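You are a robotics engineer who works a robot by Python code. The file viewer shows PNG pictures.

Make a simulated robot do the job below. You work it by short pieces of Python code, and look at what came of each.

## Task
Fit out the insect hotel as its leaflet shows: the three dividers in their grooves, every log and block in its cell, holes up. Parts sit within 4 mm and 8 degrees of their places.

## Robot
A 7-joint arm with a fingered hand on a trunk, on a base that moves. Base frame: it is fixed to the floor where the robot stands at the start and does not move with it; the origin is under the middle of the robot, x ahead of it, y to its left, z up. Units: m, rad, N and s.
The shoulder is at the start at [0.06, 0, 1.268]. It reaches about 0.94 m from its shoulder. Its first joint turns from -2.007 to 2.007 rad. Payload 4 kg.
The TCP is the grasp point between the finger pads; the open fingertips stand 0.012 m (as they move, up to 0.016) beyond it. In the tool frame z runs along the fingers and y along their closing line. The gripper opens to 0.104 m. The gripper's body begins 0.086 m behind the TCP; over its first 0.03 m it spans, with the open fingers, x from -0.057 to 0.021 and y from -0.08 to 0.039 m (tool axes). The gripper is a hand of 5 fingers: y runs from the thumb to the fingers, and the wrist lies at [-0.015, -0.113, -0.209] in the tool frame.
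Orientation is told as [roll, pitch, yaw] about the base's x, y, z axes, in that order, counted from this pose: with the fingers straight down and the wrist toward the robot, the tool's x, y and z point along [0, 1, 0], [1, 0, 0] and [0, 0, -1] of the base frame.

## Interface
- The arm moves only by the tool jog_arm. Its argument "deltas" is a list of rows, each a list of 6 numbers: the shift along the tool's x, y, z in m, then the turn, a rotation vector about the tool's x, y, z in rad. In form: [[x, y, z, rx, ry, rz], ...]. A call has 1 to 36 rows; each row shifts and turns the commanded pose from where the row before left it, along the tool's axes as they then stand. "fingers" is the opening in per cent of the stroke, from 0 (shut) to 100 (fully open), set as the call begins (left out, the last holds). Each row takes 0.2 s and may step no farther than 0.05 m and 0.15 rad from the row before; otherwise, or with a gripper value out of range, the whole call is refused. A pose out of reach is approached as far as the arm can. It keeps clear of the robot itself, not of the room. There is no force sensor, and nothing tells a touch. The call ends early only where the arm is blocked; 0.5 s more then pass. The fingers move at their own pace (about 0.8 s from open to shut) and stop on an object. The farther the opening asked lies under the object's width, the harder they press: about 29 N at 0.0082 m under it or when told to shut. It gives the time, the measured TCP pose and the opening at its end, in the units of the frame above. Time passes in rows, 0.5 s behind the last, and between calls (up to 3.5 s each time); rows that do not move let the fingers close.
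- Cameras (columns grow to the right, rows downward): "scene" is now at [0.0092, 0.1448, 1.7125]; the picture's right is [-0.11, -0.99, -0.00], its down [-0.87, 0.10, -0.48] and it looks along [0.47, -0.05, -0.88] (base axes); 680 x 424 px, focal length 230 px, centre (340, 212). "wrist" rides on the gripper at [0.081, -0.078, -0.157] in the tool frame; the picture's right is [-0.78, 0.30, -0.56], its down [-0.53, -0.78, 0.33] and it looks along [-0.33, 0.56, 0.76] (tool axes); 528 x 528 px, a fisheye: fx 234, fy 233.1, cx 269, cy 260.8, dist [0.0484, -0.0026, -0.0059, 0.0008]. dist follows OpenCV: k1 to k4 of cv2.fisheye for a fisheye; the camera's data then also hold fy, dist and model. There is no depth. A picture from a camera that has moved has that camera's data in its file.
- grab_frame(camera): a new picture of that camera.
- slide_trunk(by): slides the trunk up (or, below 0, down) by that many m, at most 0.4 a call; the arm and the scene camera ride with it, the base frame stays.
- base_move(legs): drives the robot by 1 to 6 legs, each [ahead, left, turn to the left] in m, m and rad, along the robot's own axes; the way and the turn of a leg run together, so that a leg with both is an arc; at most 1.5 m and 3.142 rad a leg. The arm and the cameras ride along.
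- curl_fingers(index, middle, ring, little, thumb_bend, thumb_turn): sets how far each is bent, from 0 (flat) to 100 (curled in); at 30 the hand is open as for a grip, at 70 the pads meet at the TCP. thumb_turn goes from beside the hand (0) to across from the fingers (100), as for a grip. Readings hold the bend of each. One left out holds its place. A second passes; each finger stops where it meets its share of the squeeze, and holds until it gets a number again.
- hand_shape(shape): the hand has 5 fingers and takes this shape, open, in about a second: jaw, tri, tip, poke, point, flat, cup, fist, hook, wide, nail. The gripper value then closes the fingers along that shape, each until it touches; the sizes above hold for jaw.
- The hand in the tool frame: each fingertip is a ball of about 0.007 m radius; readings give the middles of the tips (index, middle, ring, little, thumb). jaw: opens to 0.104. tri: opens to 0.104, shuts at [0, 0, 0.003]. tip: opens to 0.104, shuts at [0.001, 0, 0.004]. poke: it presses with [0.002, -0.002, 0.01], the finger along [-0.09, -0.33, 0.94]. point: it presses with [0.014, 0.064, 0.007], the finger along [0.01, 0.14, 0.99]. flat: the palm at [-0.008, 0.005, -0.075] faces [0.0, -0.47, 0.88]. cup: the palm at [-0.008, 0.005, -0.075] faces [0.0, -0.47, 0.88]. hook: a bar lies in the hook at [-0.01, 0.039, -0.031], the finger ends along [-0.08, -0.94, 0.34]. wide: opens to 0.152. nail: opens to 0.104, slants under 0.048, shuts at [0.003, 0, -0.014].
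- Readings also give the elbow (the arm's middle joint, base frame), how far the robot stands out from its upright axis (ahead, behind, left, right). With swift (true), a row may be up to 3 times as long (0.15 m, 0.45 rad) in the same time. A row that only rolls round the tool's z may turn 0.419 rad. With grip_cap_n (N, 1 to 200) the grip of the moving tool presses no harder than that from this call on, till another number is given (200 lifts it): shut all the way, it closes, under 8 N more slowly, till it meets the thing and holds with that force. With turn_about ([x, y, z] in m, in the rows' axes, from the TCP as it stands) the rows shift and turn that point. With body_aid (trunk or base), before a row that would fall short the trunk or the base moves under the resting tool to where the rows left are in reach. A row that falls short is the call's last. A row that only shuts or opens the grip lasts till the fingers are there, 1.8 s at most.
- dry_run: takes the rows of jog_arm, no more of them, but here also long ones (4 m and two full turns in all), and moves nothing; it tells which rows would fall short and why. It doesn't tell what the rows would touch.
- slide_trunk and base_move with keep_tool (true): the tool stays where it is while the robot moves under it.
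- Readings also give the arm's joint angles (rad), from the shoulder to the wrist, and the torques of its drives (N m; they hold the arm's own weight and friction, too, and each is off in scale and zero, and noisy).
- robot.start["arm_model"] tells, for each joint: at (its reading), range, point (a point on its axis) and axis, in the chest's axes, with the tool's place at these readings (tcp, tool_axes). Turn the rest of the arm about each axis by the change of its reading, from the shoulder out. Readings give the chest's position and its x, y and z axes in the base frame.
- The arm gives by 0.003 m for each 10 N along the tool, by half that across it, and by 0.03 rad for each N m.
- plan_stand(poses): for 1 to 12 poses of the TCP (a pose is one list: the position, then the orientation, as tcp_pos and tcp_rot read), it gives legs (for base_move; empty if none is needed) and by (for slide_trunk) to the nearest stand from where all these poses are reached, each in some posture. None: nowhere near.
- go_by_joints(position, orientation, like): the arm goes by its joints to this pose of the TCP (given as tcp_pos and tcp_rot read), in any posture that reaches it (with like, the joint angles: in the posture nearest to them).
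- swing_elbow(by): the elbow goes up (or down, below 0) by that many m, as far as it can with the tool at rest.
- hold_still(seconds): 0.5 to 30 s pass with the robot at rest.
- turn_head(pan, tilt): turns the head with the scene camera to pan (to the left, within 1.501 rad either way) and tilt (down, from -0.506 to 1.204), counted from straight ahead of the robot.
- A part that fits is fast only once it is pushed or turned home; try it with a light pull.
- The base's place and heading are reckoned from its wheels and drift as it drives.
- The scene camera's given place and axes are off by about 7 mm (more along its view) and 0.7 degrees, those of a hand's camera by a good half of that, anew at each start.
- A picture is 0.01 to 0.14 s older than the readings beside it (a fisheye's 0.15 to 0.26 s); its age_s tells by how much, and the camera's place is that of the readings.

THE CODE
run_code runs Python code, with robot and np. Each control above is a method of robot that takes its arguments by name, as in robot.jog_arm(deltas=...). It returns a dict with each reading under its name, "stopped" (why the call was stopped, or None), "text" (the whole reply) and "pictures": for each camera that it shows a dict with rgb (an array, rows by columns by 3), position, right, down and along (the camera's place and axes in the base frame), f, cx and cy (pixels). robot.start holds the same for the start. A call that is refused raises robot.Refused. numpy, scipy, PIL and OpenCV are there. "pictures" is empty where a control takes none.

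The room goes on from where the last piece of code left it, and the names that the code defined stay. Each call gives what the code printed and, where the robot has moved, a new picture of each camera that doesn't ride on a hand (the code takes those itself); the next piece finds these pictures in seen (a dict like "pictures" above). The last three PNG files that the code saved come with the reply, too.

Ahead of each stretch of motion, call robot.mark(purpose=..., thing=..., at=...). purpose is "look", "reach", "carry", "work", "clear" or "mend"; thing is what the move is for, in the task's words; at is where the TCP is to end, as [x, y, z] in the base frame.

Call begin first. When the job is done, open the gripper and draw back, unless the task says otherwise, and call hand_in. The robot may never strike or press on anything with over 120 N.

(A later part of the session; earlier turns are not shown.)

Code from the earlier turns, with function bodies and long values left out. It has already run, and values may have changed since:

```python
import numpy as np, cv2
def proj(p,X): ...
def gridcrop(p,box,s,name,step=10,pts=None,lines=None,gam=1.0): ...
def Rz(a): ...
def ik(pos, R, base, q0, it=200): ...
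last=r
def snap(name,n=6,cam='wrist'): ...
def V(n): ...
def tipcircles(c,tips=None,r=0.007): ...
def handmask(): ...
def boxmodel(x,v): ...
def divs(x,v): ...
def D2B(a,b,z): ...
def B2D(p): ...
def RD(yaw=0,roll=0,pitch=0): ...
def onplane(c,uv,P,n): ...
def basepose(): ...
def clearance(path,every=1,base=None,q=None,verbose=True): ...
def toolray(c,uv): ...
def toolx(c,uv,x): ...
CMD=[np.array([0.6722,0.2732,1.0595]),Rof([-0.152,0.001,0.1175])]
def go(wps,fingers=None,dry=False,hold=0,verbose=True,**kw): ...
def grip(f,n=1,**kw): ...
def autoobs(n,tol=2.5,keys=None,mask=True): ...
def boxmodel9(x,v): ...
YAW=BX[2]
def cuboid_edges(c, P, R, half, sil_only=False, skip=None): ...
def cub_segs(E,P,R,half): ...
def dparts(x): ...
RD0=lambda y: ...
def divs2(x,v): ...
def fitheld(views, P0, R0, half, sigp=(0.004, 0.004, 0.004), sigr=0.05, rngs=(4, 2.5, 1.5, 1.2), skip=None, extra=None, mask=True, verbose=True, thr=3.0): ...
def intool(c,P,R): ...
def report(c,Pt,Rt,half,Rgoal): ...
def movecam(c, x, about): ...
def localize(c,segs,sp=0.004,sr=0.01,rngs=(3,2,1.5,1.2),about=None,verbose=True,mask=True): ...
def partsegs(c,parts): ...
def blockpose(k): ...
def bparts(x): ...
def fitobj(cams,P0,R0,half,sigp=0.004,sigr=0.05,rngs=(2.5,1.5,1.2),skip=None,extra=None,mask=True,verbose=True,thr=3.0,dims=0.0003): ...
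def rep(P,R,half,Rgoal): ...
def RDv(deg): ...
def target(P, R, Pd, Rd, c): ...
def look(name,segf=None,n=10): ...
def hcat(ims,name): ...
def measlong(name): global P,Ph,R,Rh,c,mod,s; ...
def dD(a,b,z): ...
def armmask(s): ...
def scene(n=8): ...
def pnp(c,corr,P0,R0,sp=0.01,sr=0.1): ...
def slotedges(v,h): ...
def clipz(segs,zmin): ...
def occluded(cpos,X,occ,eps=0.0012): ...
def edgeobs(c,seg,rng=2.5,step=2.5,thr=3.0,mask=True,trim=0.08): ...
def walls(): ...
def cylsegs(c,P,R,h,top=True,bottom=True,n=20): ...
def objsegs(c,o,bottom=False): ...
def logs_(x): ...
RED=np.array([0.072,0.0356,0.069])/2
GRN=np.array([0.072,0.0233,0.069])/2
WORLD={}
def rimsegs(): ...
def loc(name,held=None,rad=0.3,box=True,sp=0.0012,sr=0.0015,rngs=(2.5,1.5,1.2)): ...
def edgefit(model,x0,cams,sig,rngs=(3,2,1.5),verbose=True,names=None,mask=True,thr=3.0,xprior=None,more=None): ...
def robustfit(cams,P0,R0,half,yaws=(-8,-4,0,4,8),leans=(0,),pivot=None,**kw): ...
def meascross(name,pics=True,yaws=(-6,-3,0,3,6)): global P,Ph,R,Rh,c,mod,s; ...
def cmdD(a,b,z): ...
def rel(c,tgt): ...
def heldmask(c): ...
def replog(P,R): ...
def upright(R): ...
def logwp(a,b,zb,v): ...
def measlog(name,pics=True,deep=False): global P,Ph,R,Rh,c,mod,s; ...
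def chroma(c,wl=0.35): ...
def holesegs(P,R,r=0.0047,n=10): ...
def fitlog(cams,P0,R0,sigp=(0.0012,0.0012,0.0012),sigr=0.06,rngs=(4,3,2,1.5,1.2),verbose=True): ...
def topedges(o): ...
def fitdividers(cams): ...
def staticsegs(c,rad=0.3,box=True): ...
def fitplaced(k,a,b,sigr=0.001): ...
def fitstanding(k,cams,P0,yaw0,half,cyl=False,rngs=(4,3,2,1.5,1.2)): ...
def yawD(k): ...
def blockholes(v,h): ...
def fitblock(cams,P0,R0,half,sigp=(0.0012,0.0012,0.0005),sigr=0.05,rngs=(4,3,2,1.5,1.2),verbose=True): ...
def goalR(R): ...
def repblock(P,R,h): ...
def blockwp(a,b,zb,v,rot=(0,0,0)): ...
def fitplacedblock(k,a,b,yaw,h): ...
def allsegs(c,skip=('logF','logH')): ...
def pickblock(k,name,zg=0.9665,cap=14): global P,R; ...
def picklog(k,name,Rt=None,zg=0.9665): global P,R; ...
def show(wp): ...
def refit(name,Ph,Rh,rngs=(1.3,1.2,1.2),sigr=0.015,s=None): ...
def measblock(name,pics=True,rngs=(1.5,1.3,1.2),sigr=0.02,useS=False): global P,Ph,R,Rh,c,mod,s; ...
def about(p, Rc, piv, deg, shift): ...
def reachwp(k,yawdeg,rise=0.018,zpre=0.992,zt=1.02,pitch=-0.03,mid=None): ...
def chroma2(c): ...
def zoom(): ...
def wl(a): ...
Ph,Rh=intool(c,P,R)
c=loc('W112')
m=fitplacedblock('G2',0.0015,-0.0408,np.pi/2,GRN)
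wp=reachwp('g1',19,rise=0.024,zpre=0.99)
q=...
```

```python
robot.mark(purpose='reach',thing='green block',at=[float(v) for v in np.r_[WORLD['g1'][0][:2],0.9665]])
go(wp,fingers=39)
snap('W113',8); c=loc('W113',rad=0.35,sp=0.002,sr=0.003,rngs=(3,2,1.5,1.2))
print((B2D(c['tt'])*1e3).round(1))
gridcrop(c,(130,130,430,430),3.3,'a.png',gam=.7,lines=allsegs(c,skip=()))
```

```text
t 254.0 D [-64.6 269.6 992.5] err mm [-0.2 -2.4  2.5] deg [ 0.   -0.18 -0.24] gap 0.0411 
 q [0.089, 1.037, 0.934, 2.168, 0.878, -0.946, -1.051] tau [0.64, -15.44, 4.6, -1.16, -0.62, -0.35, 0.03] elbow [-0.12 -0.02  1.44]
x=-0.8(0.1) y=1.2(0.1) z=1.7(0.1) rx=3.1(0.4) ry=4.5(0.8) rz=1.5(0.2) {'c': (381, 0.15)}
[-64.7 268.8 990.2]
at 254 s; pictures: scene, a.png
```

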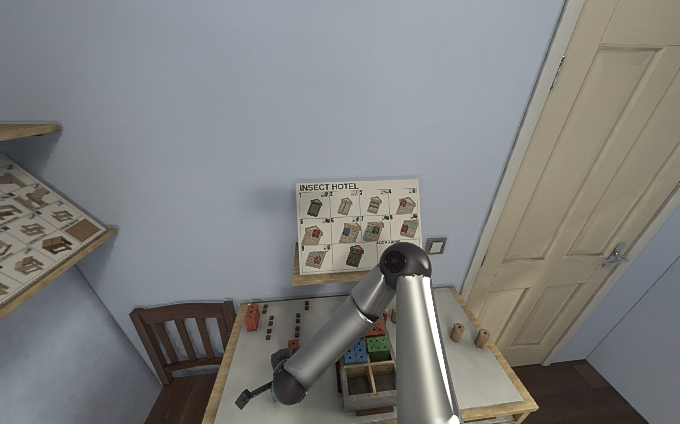

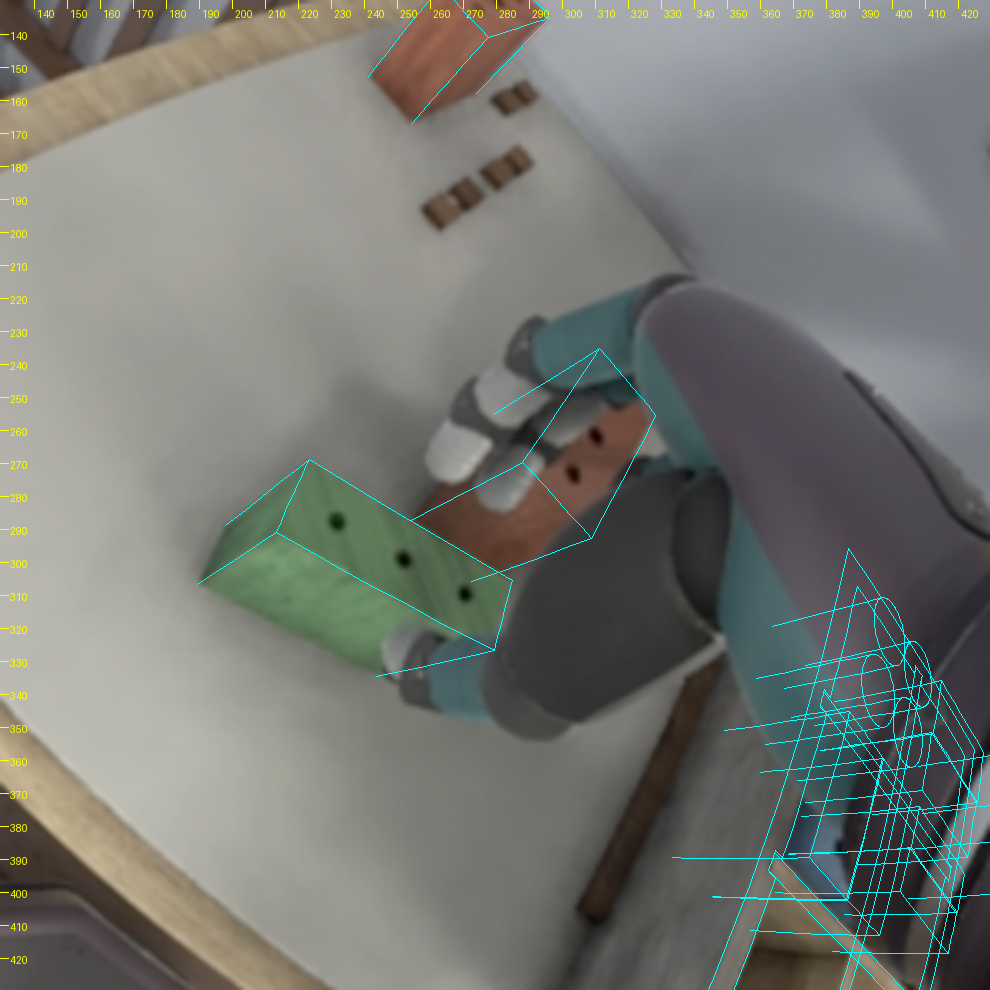

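```python
pickblock('g1','W114')
assert 0.014<last['finger_gap']<0.023 and abs(Ph[0])<0.004
p0=CMD[0].copy()
h=blockwp(-0.0255,-0.0436,0.985,0.015,rot=(-4,0,0))
wp=[(p0+[0,0,0.02],CMD[1],0.02),(p0+dD(0,-25,72),CMD[1]),(h[0]+dD(-35,140,4),h[1]),(h[0]+dD(-12,25,3),h[1]),h]
show(wp); assert np.linalg.norm(B2D(h[0])-[-0.0255,-0.04,1.053])<0.012
clearance(go(wp,dry=True))
robot.mark(purpose='carry',thing='green block',at=[float(v) for v in D2B(-0.024,-0.041,0.995)])
go(wp)
measblock('W115',rngs=(3,2,1.5,1.2))
```

```text
block at [-63.9 271.9 932.2] was [-64.4 272.  933. ]
t 256.9 gap 0.0219 bend [63.0, 63.0, 100.0, 100.0, 62.0, 100.0] tips [[0.0078, 0.0169, 0.0037], [-0.0087, 0.0168, 0.0027], [0.0003, -0.0169, 0.0023]] D [-65.2 274.7 966.9] None
x=-0.6(0.2) y=2.4(0.1) z=-0.2(0.2) rx=2.5(0.7) ry=-0.3(1.3) rz=-1.4(0.5) {'c': (160, 0.15)}
a=-0.3(0.1) b=1.4(0.1) z=-0.0(0.2) ra=-14.9(2.0) rb=14.3(1.9) rz=4.3(2.5) {'W': (151, 0.26)}
block top [-64.2, 273.2, 966.7] bottom [-65.2, 272.2, 897.7] rot [-0.71  0.92 19.57] | bottom a -88.2 -42.1 b 234.4 310.0 z 897.2 898.3
true tool [-64.5 272.  967. ] in tool [ 0.001  -0.0009  0.0347]
[-63.3 275.1 986.3] [ 0.  -0.  19.7]
[ -63.3  250.1 1038.3] [ 0.  -0.  19.7]
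[ -60.   103.2 1057.4] [-3.5 -1.   0.1]
[ -37.   -11.8 1056.4] [-3.5 -1.   0.1]
[ -25.   -36.8 1053.4] [-3.5 -1.   0.1]
12 every row is in reach
{} ik err 0.0 q end [ 0.98  0.64  0.9   2.35  0.7  -0.47 -1.15] elbow D [-0.3  -0.17  1.55]
t 259.9 D [ -27.5  -38.6 1052.5] err mm [-2.5 -1.9 -0.9] deg [ 0.09 -0.13 -0.14] gap 0.0203 
 q [0.995, 0.658, 0.911, 2.354, 0.691, -0.487, -1.152] tau [0.51, -12.04, 3.25, -3.07, -0.22, -0.5, -0.06] elbow [-0.3  -0.17  1.55]
x=0.0(0.1) y=1.4(0.1) z=-0.3(0.1) rx=-1.2(0.5) ry=-5.1(0.6) rz=-0.6(0.2) {'c': (760, 0.24)}
a=-0.1(0.2) b=-0.8(0.2) z=0.1(0.3) ra=19.2(2.9) rb=-6.6(2.2) rz=6.9(3.1) {'W': (145, 0.33)}
block top [-25.9, -39.7, 1052.6] bottom [-25.5, -42.6, 983.7] rot [-2.4  -0.33  0.5 ] | bottom a -37.5 -13.6 b -78.6 -6.5 z 982.1 985.2
in tool [ 0.0008 -0.0008  0.0347] [-0.015  0.039 -0.999] tool D [ -26.5  -40.  1052.8] cmd [ -25.   -36.8 1053.4] gap 0.0203
at 260 s; pictures: scene, a.png
```

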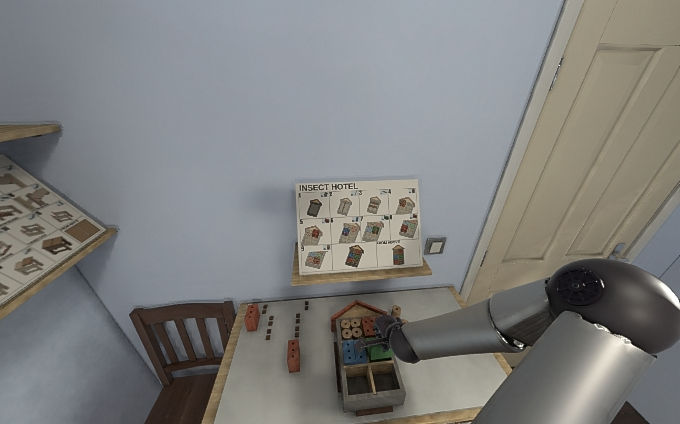

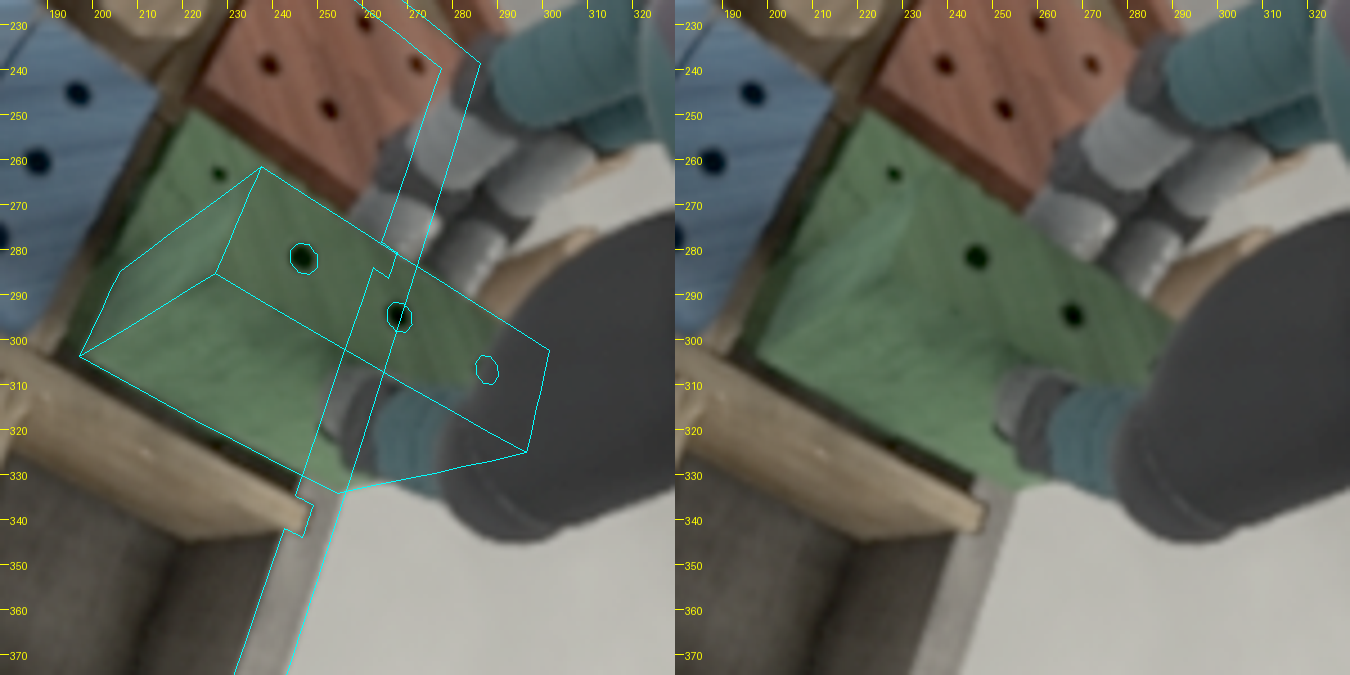

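```python
wp=[blockwp(-0.0238,-0.0432,0.975,0.006,rot=(-3.8,0,-0.3)),blockwp(-0.0235,-0.0430,0.9672,0.004,rot=(-3.8,0,-0.3)),blockwp(-0.0235,-0.0390,0.9666,0.003,rot=(-3.8,0,-0.3))]
show(wp); go(wp); measblock('W116',pics=False,rngs=(2,1.5,1.2)); zoom()
```

```text
[ -22.8  -35.7 1044.7] [-4.9 -0.7 -0.6]
[ -22.5  -35.5 1036.9] [-4.9 -0.7 -0.6]
[ -22.5  -31.5 1036.3] [-4.9 -0.7 -0.6]
t 262.2 D [ -24.6  -32.5 1036.3] err mm [-2.1 -1.   0. ] deg [-0.06 -0.16 -0.03] gap 0.0203 
 q [0.915, 0.721, 0.874, 2.346, 0.691, -0.585, -1.141] tau [-0.26, -12.52, 3.33, -2.53, -0.29, -0.57, 0.05] elbow [-0.28 -0.18  1.53]
x=-1.1(0.0) y=2.2(0.0) z=-0.6(0.1) rx=-2.1(0.5) ry=-4.8(0.6) rz=0.6(0.3) {'c': (730, 0.21)}
a=-0.3(0.2) b=0.2(0.2) z=0.2(0.3) ra=6.8(3.2) rb=-8.2(2.2) rz=-11.9(3.2) {'W': (140, 0.37)}
block top [-23.0, -34.7, 1036.4] bottom [-22.4, -38.9, 967.6] rot [-3.5  -0.56 -1.13] | bottom a -34.8 -10.0 b -75.1 -2.8 z 965.3 969.9
in tool [ 0.0012 -0.0008  0.0345] [-0.022  0.031 -0.999] tool D [ -23.3  -35.2 1036.5] cmd [ -22.5  -31.5 1036.3] gap 0.0203
at 262 s; pictures: scene, a.png
```

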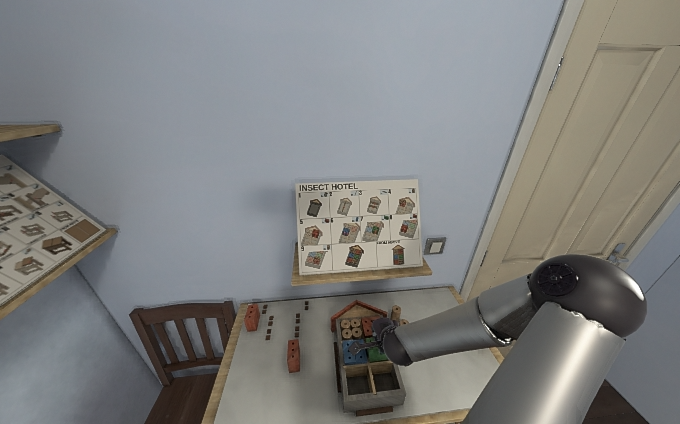

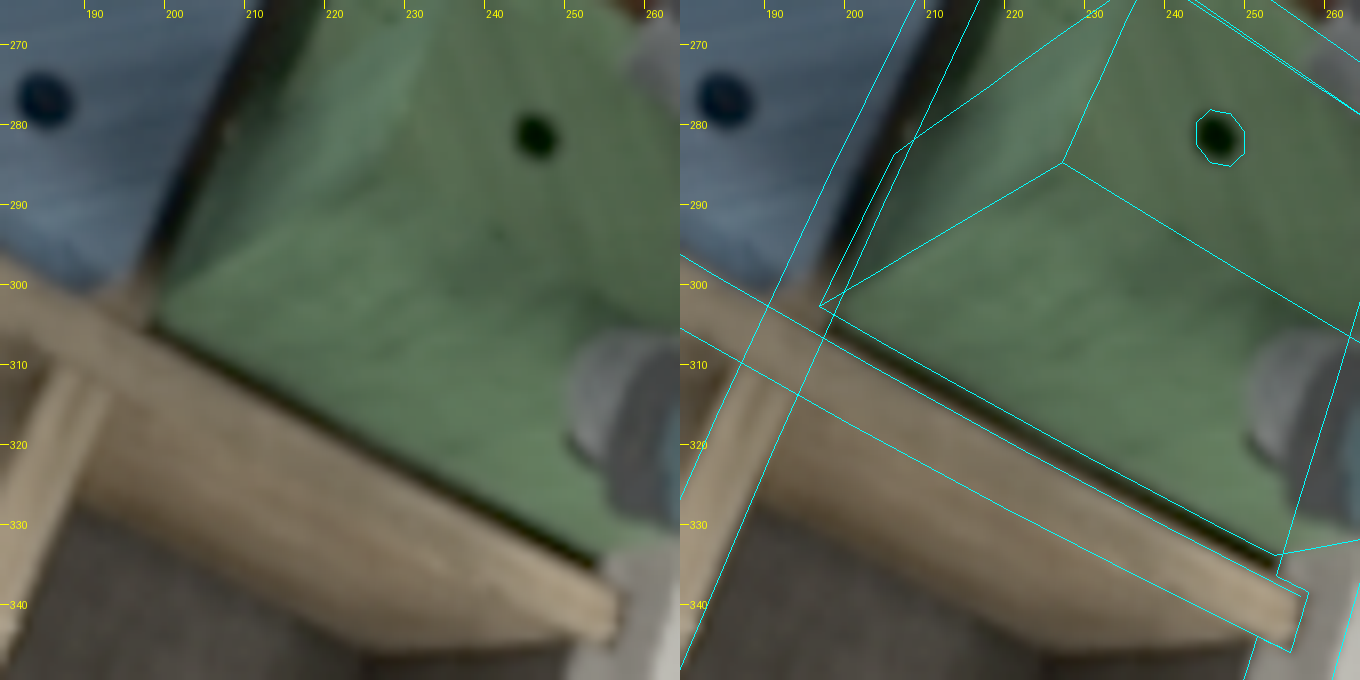

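```python
wp=[blockwp(-0.0228,-0.0395,0.961,0.004,rot=(-3.5,0,-0.7)),blockwp(-0.0235,-0.0412,0.952,0.005,rot=(0,0,-0.5)),blockwp(-0.0238,-0.0410,0.938,0.007,rot=(0,0,-0.4))]
show(wp); go(wp); measblock('W117',sigr=0.008)
```

```text
[ -22.3  -32.1 1029.7] [-4.9 -0.1 -0.2]
[ -23.   -38.  1020.8] [-1.4 -0.1 -0. ]
[ -23.3  -37.8 1006.8] [-1.4 -0.1  0.1]
t 264.0 D [ -25.   -40.8 1008.4] err mm [-1.7 -3.   1.6] deg [ 0.11 -0.37 -0.16] gap 0.0203 
 q [0.981, 0.857, 0.85, 2.321, 0.538, -0.578, -1.114] tau [-0.39, -12.92, 3.52, -1.92, -0.46, -0.5, 0.03] elbow [-0.27 -0.22  1.5 ]
x=-0.4(0.0) y=2.0(0.1) z=-0.8(0.1) rx=-6.4(1.0) ry=-3.8(0.8) rz=0.6(0.3) {'c': (495, 0.2)}
a=0.3(0.2) b=-0.1(0.2) z=0.1(0.3) ra=-0.6(5.2) rb=-1.5(6.7) rz=1.5(4.7) {'W': (101, 0.5)}
block top [-23.9, -41.5, 1008.7] bottom [-23.4, -41.1, 939.7] rot [ 0.36 -0.36 -0.42] | bottom a -35.3 -11.5 b -77.1 -5.0 z 939.4 940.0
in tool [ 0.0011 -0.0005  0.0344] [-0.021  0.03  -0.999] tool D [ -24.4  -41.9 1008.6] cmd [ -23.3  -37.8 1006.8] gap 0.0203
at 264 s; pictures: scene, a.png
```

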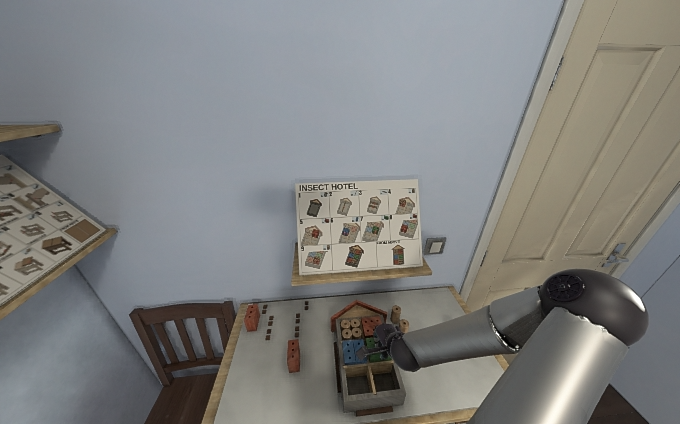

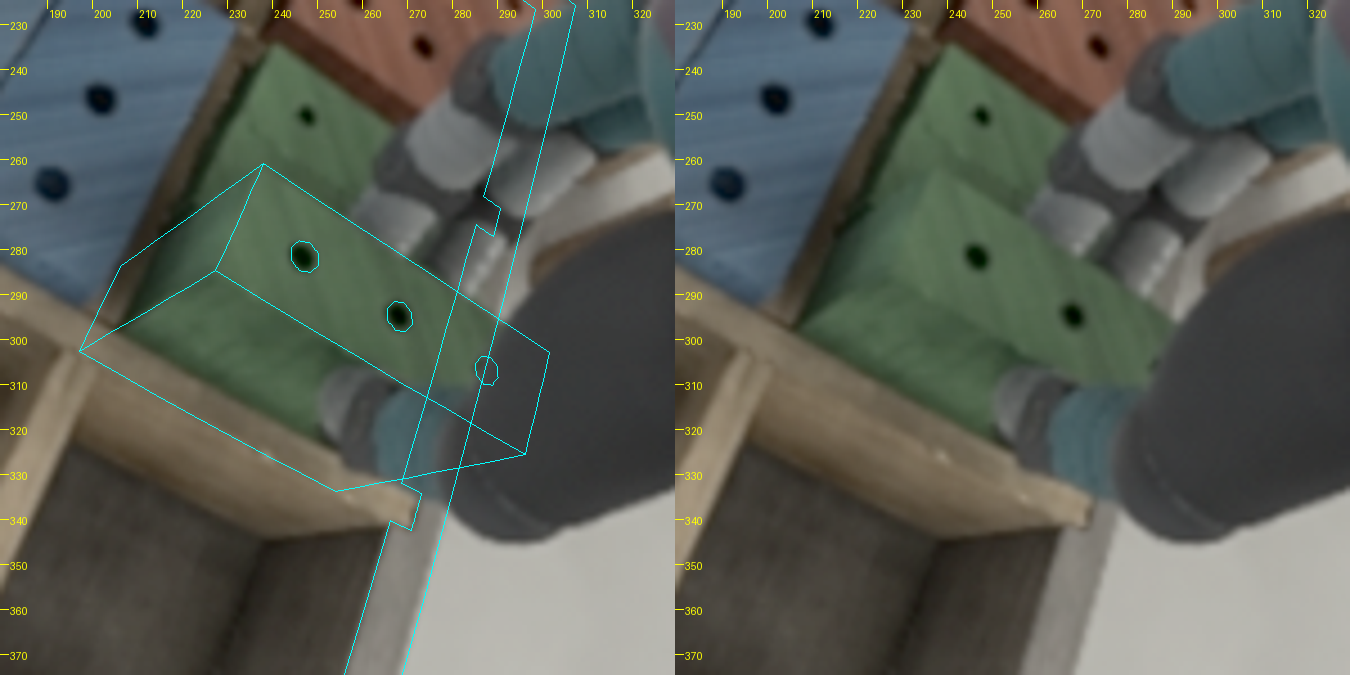

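```python
go([(CMD[0]+dD(-0.2,0.3,-14.2),CMD[1],0.006)])
robot.mark(purpose='clear',thing='green block',at=[float(v) for v in CMD[0]+[0,0,0.02]])
grip(30)
snap('W118',8); c=loc('W118'); m=fitplacedblock('G3',-0.0238,-0.0408,np.pi/2,GRN)
hcat([gridcrop(c,(180,205,340,375),4,'t.png',gam=.6,lines=m+rimsegs()),gridcrop(c,(180,205,340,375),4,'t.png',gam=.6)],'a.png')
o=WORLD['r3']; print(B2D(o[0]),yawD('r3'))
Rg=RD(0,0,-0.03)
wp=[(CMD[0]+[0,0,0.018],CMD[1],0.02),(D2B(0.02,0.15,1.018),Rg),(D2B(0.12,0.37,1.014),Rg),(np.r_[o[0][:2],1.008]+dD(-10,-5,0),Rg),(np.r_[o[0][:2],0.992],Rg,0.015)]
q=clearance(go(wp,dry=True))
q=clearance([(np.r_[o[0][:2],0.966],Rg)],q=q)
q=clearance([(D2B(0.17,0.41,1.03),Rg),(D2B(0.08,0.38,1.05),Rg),(D2B(-0.03,0.25,1.05),RD(0.8,0,-0.03)),(D2B(-0.065,0.1,1.05),RD(1.57,0,-0.03)),(D2B(-0.065,0.04,1.04),RD(1.57,0,-0.03)),(D2B(-0.065,0.04,0.98),RD(1.57,0,-0.03))],q=q)
q=clearance([(D2B(0.03,0.245,1.0),RD(1.6,0,-0.03)),(D2B(0.03,0.245,0.966),RD(1.6,0,-0.03)),(D2B(-0.03,0.17,1.05),RD(0.8,0,-0.03)),(D2B(-0.1,0.04,1.05),Rg),(D2B(-0.1,0.04,0.99),Rg)],q=q)
```

```text
t 265.1 D [-24.7 -39.  994.3] err mm [-1.2 -1.5  1.7] deg [ 0.16 -0.37 -0.28] gap 0.0204 
 q [0.969, 0.915, 0.829, 2.313, 0.496, -0.618, -1.105] tau [-0.2, -13.29, 3.72, -1.52, -0.5, -0.52, 0.03] elbow [-0.26 -0.23  1.48]
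t 266.5 gap 0.032 bend [58.0, 58.0, 97.0, 97.0, 58.0, 100.0] tips [[0.008, 0.0226, 0.0041], [-0.0094, 0.023, 0.0037], [-0.0016, -0.0234, 0.0036]] D [-24.7 -39.  994.5] None
x=-0.5(0.0) y=1.1(0.0) z=-0.0(0.1) rx=-1.7(0.5) ry=-4.1(0.7) rz=0.1(0.2) {'c': (736, 0.21)}
G3 block top [-23.5, -41.8, 978.4] bottom [-23.6, -41.7, 909.4] rot [ 0.06  0.05 -0.08] | bottom a -35.3 -11.9 b -77.8 -5.7 z 909.3 909.4
[0.19841417 0.42053862 0.933     ] 5.4328385778568133e-05
17 every row is in reach
{'shelf': (0.058, 10, 6)} ik err 0.0 q end [-0.34  1.44  0.96  0.83  1.4  -0.98 -1.77] elbow D [-0.09  0.12  1.31]
{} ik err 0.0 q end [-0.36  1.48  0.94  0.8   1.38 -0.95 -1.75] elbow D [-0.09  0.13  1.3 ]
{} ik err 0.0 q end [ 0.71  0.91  0.58  1.98  0.37  0.58 -2.19] elbow D [-0.21 -0.18  1.48]
{'shelf': (0.017, 0, 0), 'leaf': (0.04, 0, 0)} ik err 0.0 q end [ 0.72  0.93  0.81  2.53  0.48 -0.92 -0.83] elbow D [-0.21 -0.18  1.48]
at 267 s; pictures: scene, a.png
```

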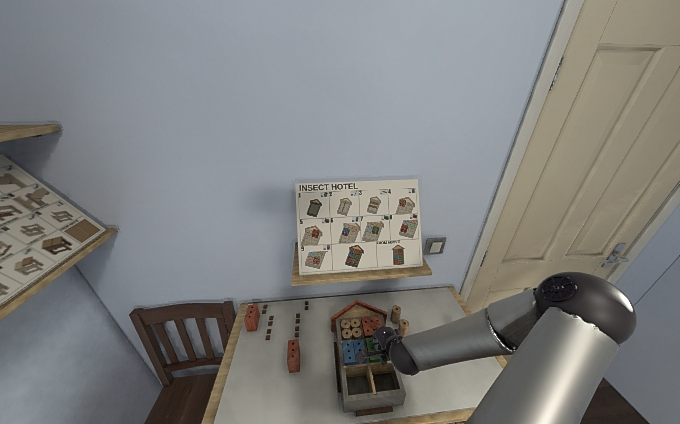

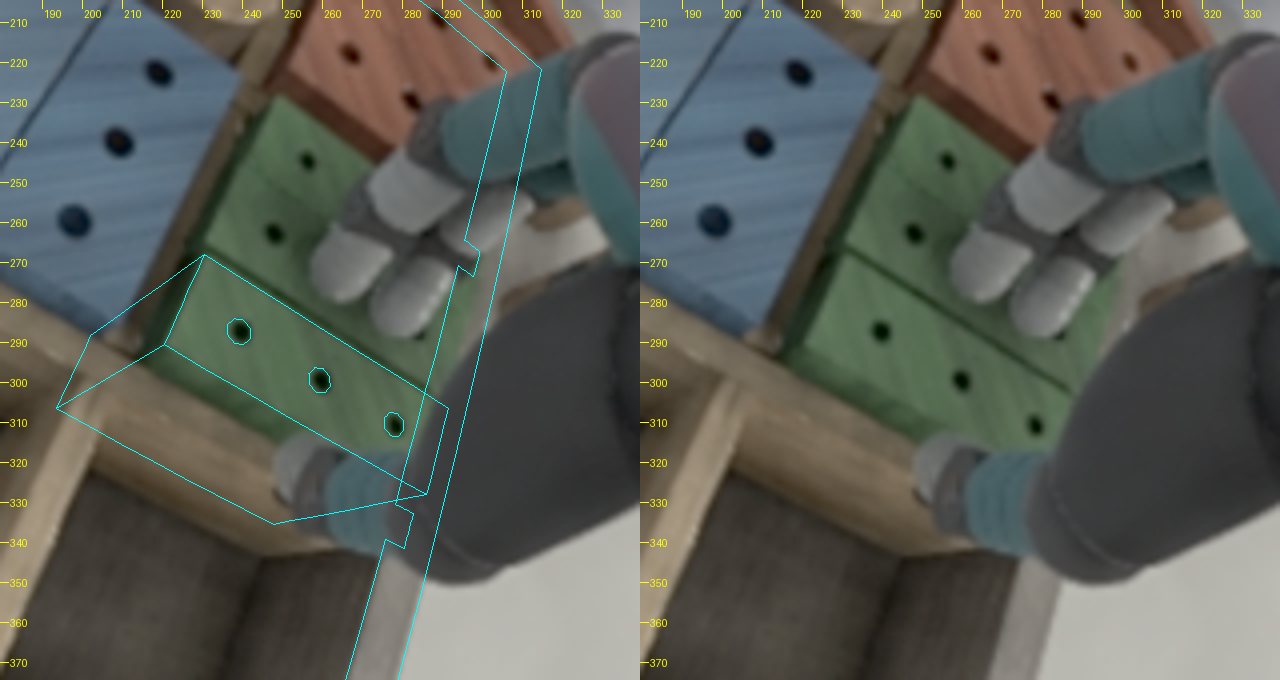

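```python
COL='red'
go([(CMD[0]+dD(3,12,20),CMD[1],0.02)],verbose=False)
robot.mark(purpose='reach',thing='red block',at=[float(v) for v in np.r_[o[0][:2],0.9665]])
go(wp[1:],fingers=86)
snap('W119',8); c=V('W119'); c['occ']=[]
print((B2D(c['tt'])*1e3).round(1),last['fingertips'])
gridcrop(c,(130,150,400,420),3.6,'a.png',gam=.7,lines=objsegs(c,WORLD['r3']))
```

```text
t 271.7 D [196.6 420.4 994.2] err mm [-1.8 -0.1  2.2] deg [ 0.06 -0.06 -0.15] gap 0.0894 
 q [-0.333, 1.414, 0.937, 0.871, 1.41, -0.974, -1.745] tau [0.63, -25.1, 4.07, -3.76, -0.7, 0.3, 0.03] elbow [-0.09  0.12  1.32]
[197.1 419.8 994. ] [[0.0084, 0.0524, 0.0036], [-0.0077, 0.0521, 0.0043], [-0.0248, -0.0066, -0.0558], [-0.0373, -0.0083, -0.0613], [-0.0006, -0.053, 0.0025]]
at 272 s; pictures: scene, a.png
```

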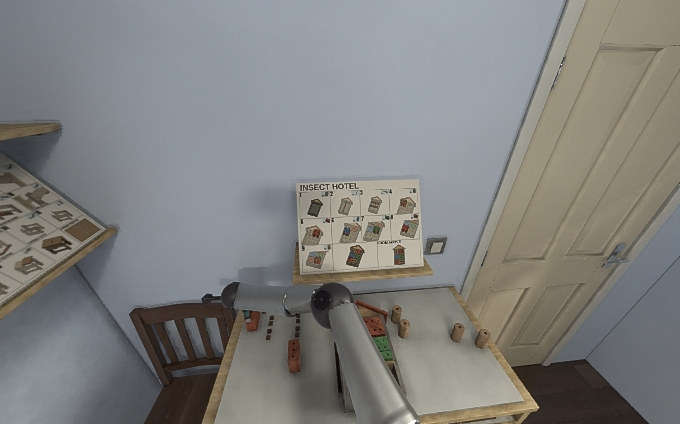

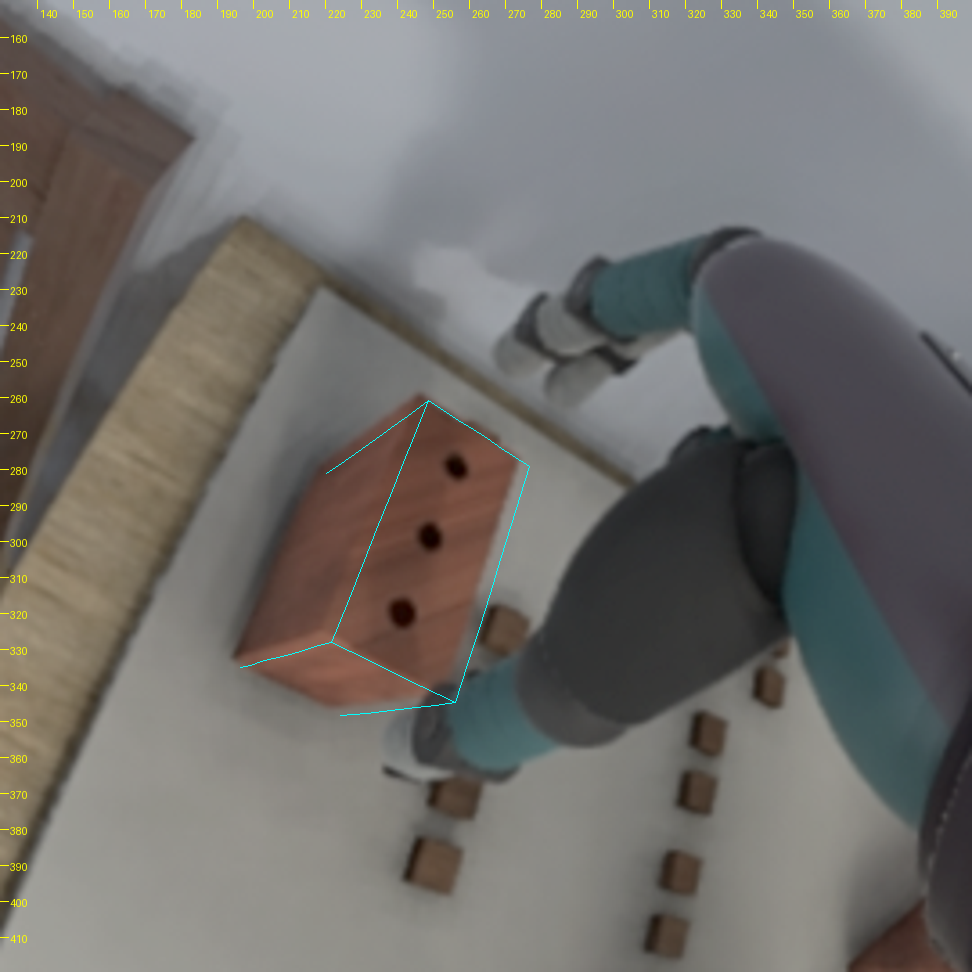

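```python
c['mask']=heldmask(c); o=WORLD['r3']; HB=RED
P,R,mod=fitblock({'W':c},o[0],o[1],HB,sigp=(.003,.003,.0015),sigr=[0.002,0.002,0.05],rngs=(5,3,2,1.5,1.2)); repblock(P,R,HB)
top=P+R[:,2]*HB[2]
dy=np.arctan2(R[1,0],R[0,0])-np.arctan2(c['RR'][1,1],c['RR'][0,1]); dy=(dy+np.pi/4)%(np.pi/2)-np.pi/4; print(np.degrees(dy))
Rt=Rz(dy)@CMD[1]
tg=rel(c,top+Rt[:,1]*0.0008+[0,0,-0.0015]); show([(tg,Rt)])
assert np.linalg.norm(tg-CMD[0])<0.035 and abs(dy)<0.08
go([(tg,Rt)],vmax=0.012,verbose=False)
grip(0,grip_cap_n=14)
snap('W120',8); c=V('W120'); c['occ']=[]; c['mask']=heldmask(c)
P,R,mod=fitblock({'W':c},P,R,HB,sigp=(.003,.003,.001),sigr=0.02,rngs=(4,3,2,1.5,1.2)); repblock(P,R,HB)
Ph,Rh=intool(c,P,R); print(Ph.round(4),Rh.round(3)); WORLD.pop('r3')
gridcrop(c,(180,215,340,375),5,'a.png',gam=.7,lines=mod('W'))
```

```text
a=2.3(0.1) b=2.1(0.1) z=-3.8(0.2) ra=-5.3(1.4) rb=-3.5(1.3) rz=-1.0(1.8) {'W': (199, 0.24)}
block top [200.7, 422.6, 963.7] bottom [200.9, 422.3, 894.7] rot [-0.3  -0.2  -0.06] | bottom a 164.9 236.9 b 404.4 440.1 z 894.5 895.0
0.12280334557499581
[202.8 423.4 960.3] [ 0.  -0.   0.1]
t 274.3 gap 0.0718 bend [44.0, 43.0, 95.0, 96.0, 41.0, 99.0] tips [[0.0082, 0.0399, 0.004], [-0.0086, 0.0411, 0.0038], [-0.0002, -0.0446, 0.0034]] D [201.3 421.4 960.9] None
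a=0.5(0.1) b=0.2(0.1) z=-0.5(0.2) ra=-3.9(1.9) rb=3.1(1.9) rz=-1.0(1.8) {'W': (197, 0.35)}
block top [201.2, 422.8, 963.2] bottom [201.2, 422.2, 894.2] rot [-0.53 -0.02 -0.11] | bottom a 165.2 237.3 b 404.3 440.1 z 894.1 894.4
[ 0.0009 -0.0009  0.0327] [[ 0.001  1.     0.01 ]
 [ 1.    -0.001  0.03 ]
 [ 0.03   0.01  -0.999]]
at 274 s; pictures: scene, a.png
```

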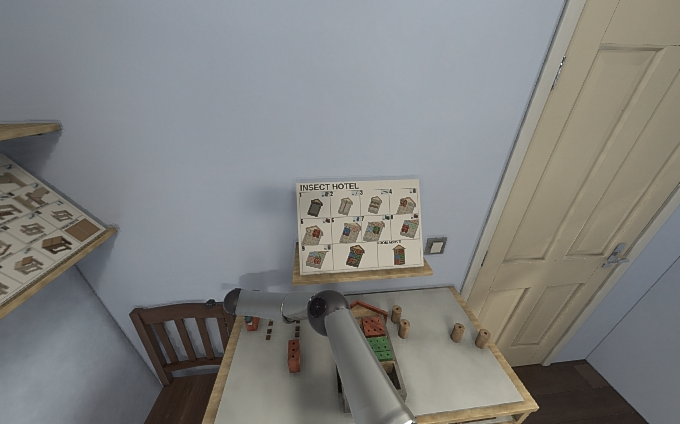

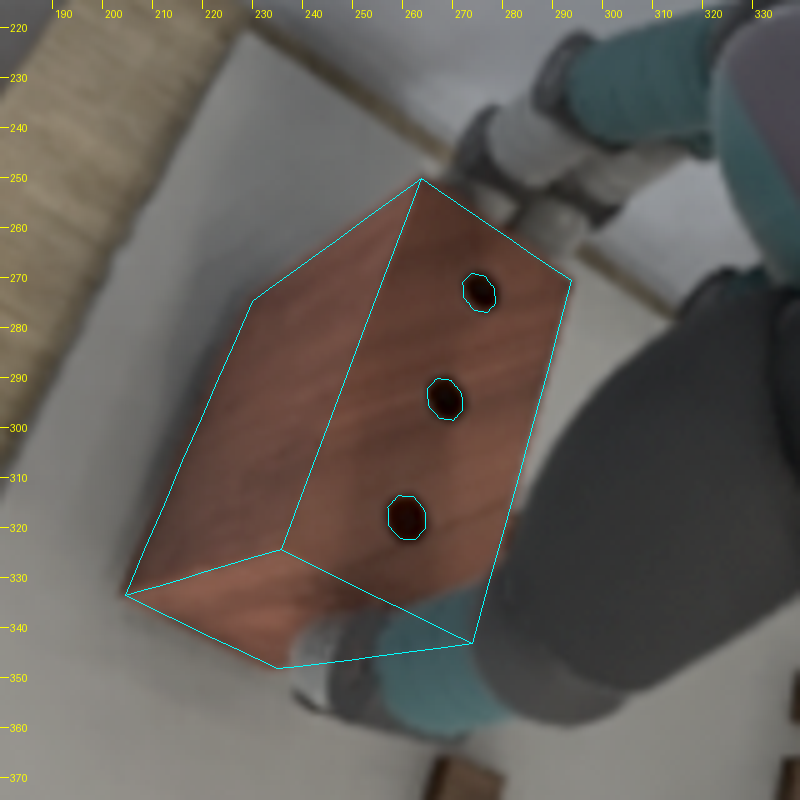

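```python
def toolfor(Pb,Rd):
    Rt=Rd@Rh.T; return Pb+Rd[:,2]*HB[2]-Rt@Ph,Rt
Rd=RDv((4,0,0))@RD0(np.pi/2)
t,Rt=toolfor(D2B(-0.070,0.0437,0.9765),Rd); h=(t+dD(1,2.5,-0.5),Rt,0.015)
p0=CMD[0].copy()
wp=[(p0+[0,0,0.02],CMD[1],0.02),(p0+dD(-30,-5,72),CMD[1]),(D2B(0.07,0.375,1.052),RD(np.radians(14),0,-0.03)),(D2B(-0.04,0.25,1.054),RD(np.radians(50),0,-0.03)),(h[0]+dD(-2,70,10),h[1]),h]
show(wp); assert np.linalg.norm(B2D(h[0])-[-0.07,0.042,1.043])<0.012
clearance(go(wp,dry=True))
robot.mark(purpose='carry',thing='red block',at=[float(v) for v in D2B(-0.0636,0.0407,0.984)])
go(wp)
measblock('W121',rngs=(3,2,1.5,1.2))
```

```text
[202.8 423.4 980.3] [ 0.  -0.   0.1]
[ 172.8  418.4 1032.3] [ 0.  -0.   0.1]
[  70.  375. 1052.] [ 0. -0. 14.]
[ -40.  250. 1054.] [ 0. -0. 50.]
[ -69.7  111.4 1053. ] [ 3.6 -2.7 89.9]
[ -67.7   41.4 1043. ] [ 3.6 -2.7 89.9]
23 every row is in reach
{'wall': (0.058, 0, 16)} ik err 0.0 q end [ 0.69  0.71  0.51  2.    0.56  0.79 -2.28] elbow D [-0.24 -0.14  1.53]
t 280.1 D [ -70.1   40.8 1043.8] err mm [-2.3 -0.6  0.8] deg [ 0.06 -0.44 -0.24] gap 0.069 
 q [0.644, 0.695, 0.449, 2.011, 0.623, 0.808, -2.337] tau [-0.28, -13.92, 2.79, -3.08, 0.66, 0.73, 0.03] elbow [-0.24 -0.13  1.54]
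x=-1.1(0.1) y=0.1(0.1) z=-3.7(0.2) rx=-1.6(1.2) ry=-1.0(0.9) rz=7.7(0.4) {'c': (308, 0.46)}
a=-1.0(0.1) b=-0.5(0.1) z=1.4(0.2) ra=-2.6(1.7) rb=-15.5(1.5) rz=-0.1(1.6) {'W': (189, 0.28)}
block top [-71.5, 40.0, 1050.4] bottom [-70.0, 44.8, 981.5] rot [ 4.03 -1.24 -0.55] | bottom a -88.1 -51.9 b 8.7 80.9 z 978.6 984.5
in tool [ 0.0014 -0.0013  0.0313] [ 0.025  0.033 -0.999] tool D [ -69.3   40.5 1047.2] cmd [ -67.7   41.4 1043. ] gap 0.069
at 280 s; pictures: scene, a.png
```

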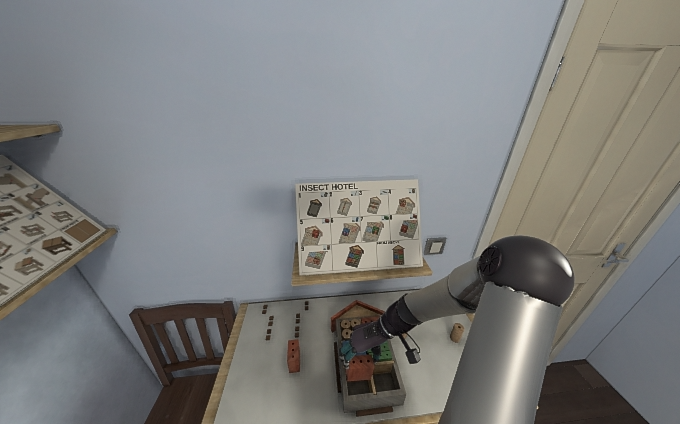

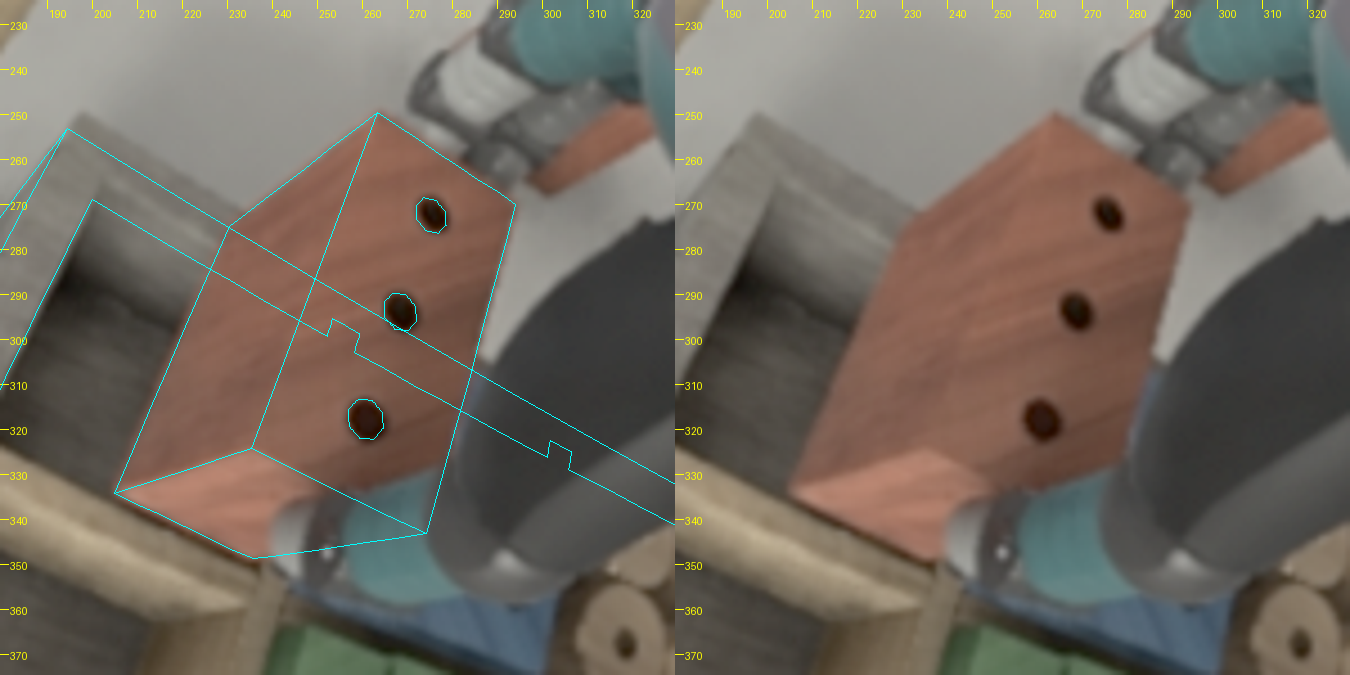

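```python
c=loc('W121',(Ph,Rh,HB),sp=0.003,sr=0.005,rngs=(7,5,3,2,1.5,1.2))
print((B2D(c['tt'])*1e3).round(1))
gridcrop(c,(90,200,400,500),3.3,'a.png',gam=.7,lines=staticsegs(c))
```

```text
x=-1.8(0.1) y=3.4(0.1) z=1.1(0.1) rx=7.5(0.9) ry=0.4(0.7) rz=-0.1(0.3) {'c': (595, 0.32)}
[ -68.9   37.1 1042.4]
at 280 s; pictures: a.png
```

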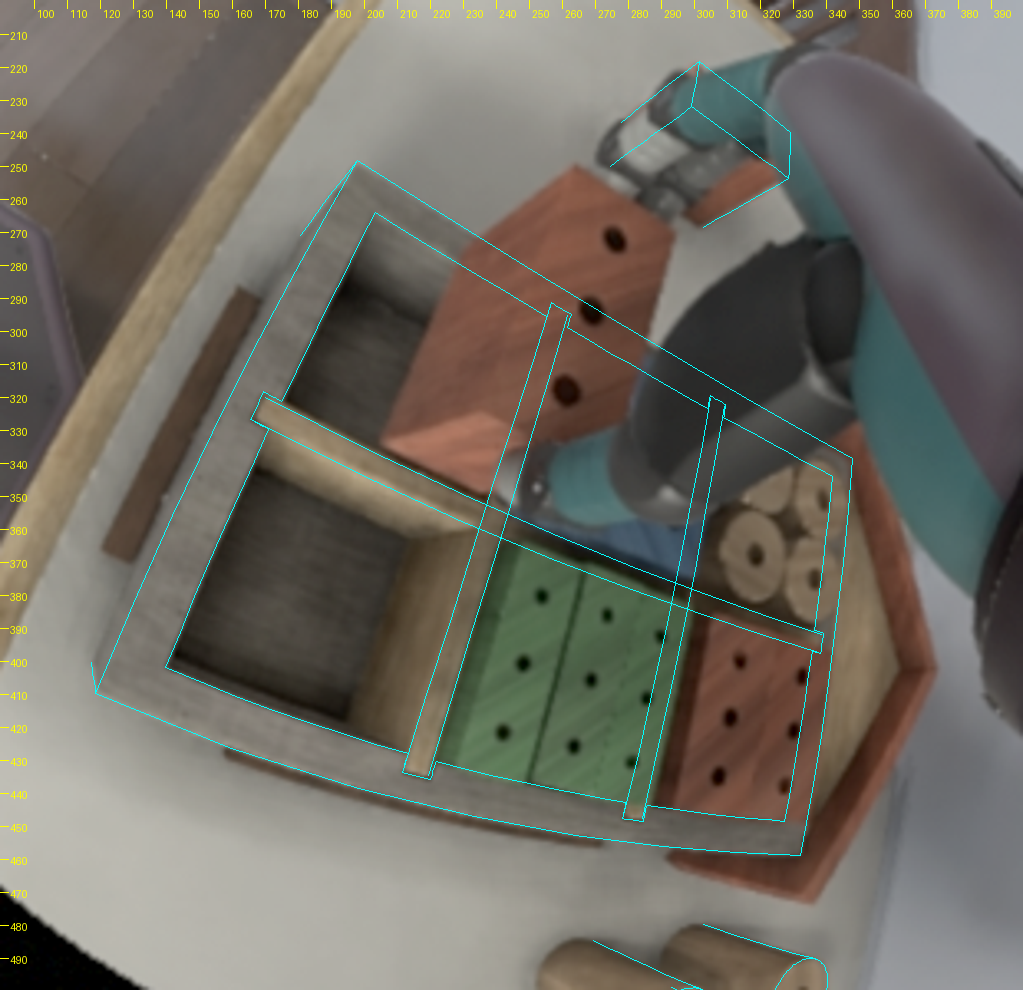

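```python
def score(q,segs):
    n=0
    for sg in segs:
        a,b=np.array(sg[0]),np.array(sg[1])
        for t,uv,nn,w in edgeobs(q,sg,1.5):
            n+=abs((proj(q,a+t*(b-a))[0]-uv)@nn)<0.45
    return n
def loc(name,held=None,rad=0.3,box=True,sp=None,sr=None,rngs=None):
    c=V(name); c['occ']=walls()+list(WORLD.values())
    if held is not None:
        Ph,Rh,h=held[:3]; c['occ']=c['occ']+[(c['tt']+c['RR']@Ph,c['RR']@Rh,h+0.003)+tuple(held[3:])]
    S=staticsegs(c,rad,box); best=None
    for sp_,sr_,rg in ([(sp,sr,rngs)] if rngs else [(0.0015,0.002,(2.5,1.5,1.2)),(0.002,0.003,(6,4,2.5,1.5,1.2))]):
        q=localize(c,S,sp=sp_,sr=sr_,rngs=rg,about=c['tt'],verbose=False); sc=score(q,S)
        print('loc',sc,(((q['tt']-c['tt'])@Rz(YAW))*1e3).round(1),end=' | ')
        if best is None or sc>best[0]: best=(sc,q)
    print(); q=best[1]; q['occ']=walls()+list(WORLD.values()); return q
Ph=np.array([0.0009,-0.0009,0.0327])
c,P,R,mod=refit('W121',Ph,Rh,rngs=(2.5,1.5,1.2)); Ph,Rh=intool(c,P,R); print(Ph.round(4),Rh[:,2].round(3),(B2D(c['tt'])*1e3).round(1))
def zoom(box=(180,265,265,350)): hcat([gridcrop(c,box,680/(box[2]-box[0]),'t.png',gam=.6),gridcrop(c,box,680/(box[2]-box[0]),'t.png',gam=.6,lines=mod('W')+rimsegs()+topedges(WORLD['cN'])+topedges(WORLD['long'])+topedges(WORLD['cF']))],'a.png')
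zoom((180,255,285,360))
```

```text
loc 181 [1.5 0.1 4.2] | loc 413 [ 1.4 -3.7 -1. ] | 
a=-0.5(0.1) b=-0.6(0.1) z=1.4(0.2) ra=0.1(1.7) rb=-0.2(1.5) rz=-0.4(1.6) {'W': (189, 0.25)}
block top [-71.2, 36.5, 1045.6] bottom [-69.7, 40.8, 976.8] rot [ 3.54 -1.27 -0.12] | bottom a -87.5 -51.8 b 4.8 76.8 z 974.2 979.4
[ 0.0014 -0.0013  0.0313] [ 0.025  0.032 -0.999] [ -69.    37.  1042.5]
at 280 s; pictures: a.png
```

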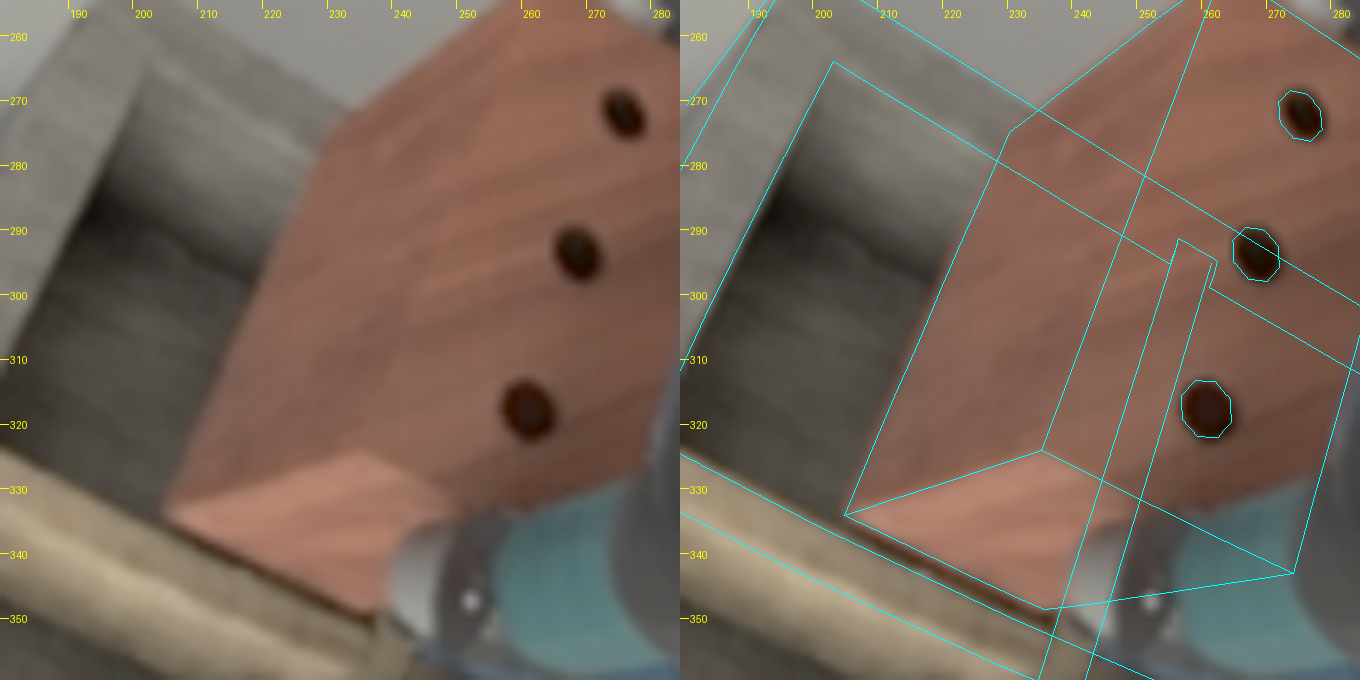

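```python
def chroma2(c):
    q=dict(c); f=c['rgb'].astype(np.float32); Rr,G,B=f[...,0],f[...,1],f[...,2]
    if COL=='blue': ch=np.maximum(B-Rr,2)*2
    elif COL=='green': ch=np.maximum(G-Rr,1)*3
    else: ch=np.maximum(Rr-G,6)*3
    q['rgb']=np.stack([f.mean(2)*0.12,ch,0*ch],2); return q
c,P,R,mod=refit('W121',Ph,Rh,rngs=(1.5,1.3,1.2)); Ph,Rh=intool(c,P,R); print(Ph.round(4))
wp=[blockwp(-0.0700,0.0440,0.972,0.005,rot=(4,0,0)),blockwp(-0.0695,0.0440,0.9668,0.004,rot=(4,0,0)),blockwp(-0.069,0.0394,0.9664,0.003,rot=(4,0,0))]
show(wp); go(wp); measblock('W122',pics=False); zoom((180,255,285,360))
```

```text
loc 180 [1.5 0.1 4.2] | loc 412 [ 1.4 -3.7 -1. ] | 
a=-0.4(0.1) b=-0.6(0.1) z=1.2(0.2) ra=3.5(1.5) rb=6.0(1.5) rz=-2.3(1.6) {'W': (192, 0.21)}
block top [-71.6, 35.9, 1046.8] bottom [-70.5, 40.4, 978.0] rot [ 3.74 -0.93 -0.27] | bottom a -88.4 -52.5 b 4.4 76.4 z 975.3 980.6
[ 0.002  -0.0017  0.0301]
[ -66.2   44.8 1037. ] [ 4.5 -2.2 90.2]
[ -65.7   44.8 1031.8] [ 4.5 -2.2 90.2]
[ -65.2   40.2 1031.4] [ 4.5 -2.2 90.2]
t 281.7 D [ -67.4   38.7 1029.9] err mm [-2.2 -1.5 -1.5] deg [-0.08 -0.62  0.05] gap 0.069 
 q [0.634, 0.737, 0.438, 1.988, 0.607, 0.801, -2.339] tau [0.56, -14.39, 2.32, -3.03, 0.52, 0.92, -0.01] elbow [-0.23 -0.13  1.53]
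loc 401 [ 1.5 -0.8  0.1] | loc 393 [ 1.4 -0.8  0. ] | 
a=-0.0(0.1) b=0.0(0.1) z=-0.0(0.2) ra=2.6(1.6) rb=-1.0(1.5) rz=1.7(1.6) {'W': (196, 0.22)}
block top [-69.4, 36.8, 1035.0] bottom [-69.1, 41.7, 966.2] rot [ 4.03 -0.27  0.34] | bottom a -87.1 -51.0 b 5.6 77.7 z 963.6 968.8
in tool [ 0.002  -0.0016  0.0301] [ 0.02   0.026 -0.999] tool D [ -66.8   38.  1030.7] cmd [ -65.2   40.2 1031.4] gap 0.069
at 282 s; pictures: scene, a.png
```

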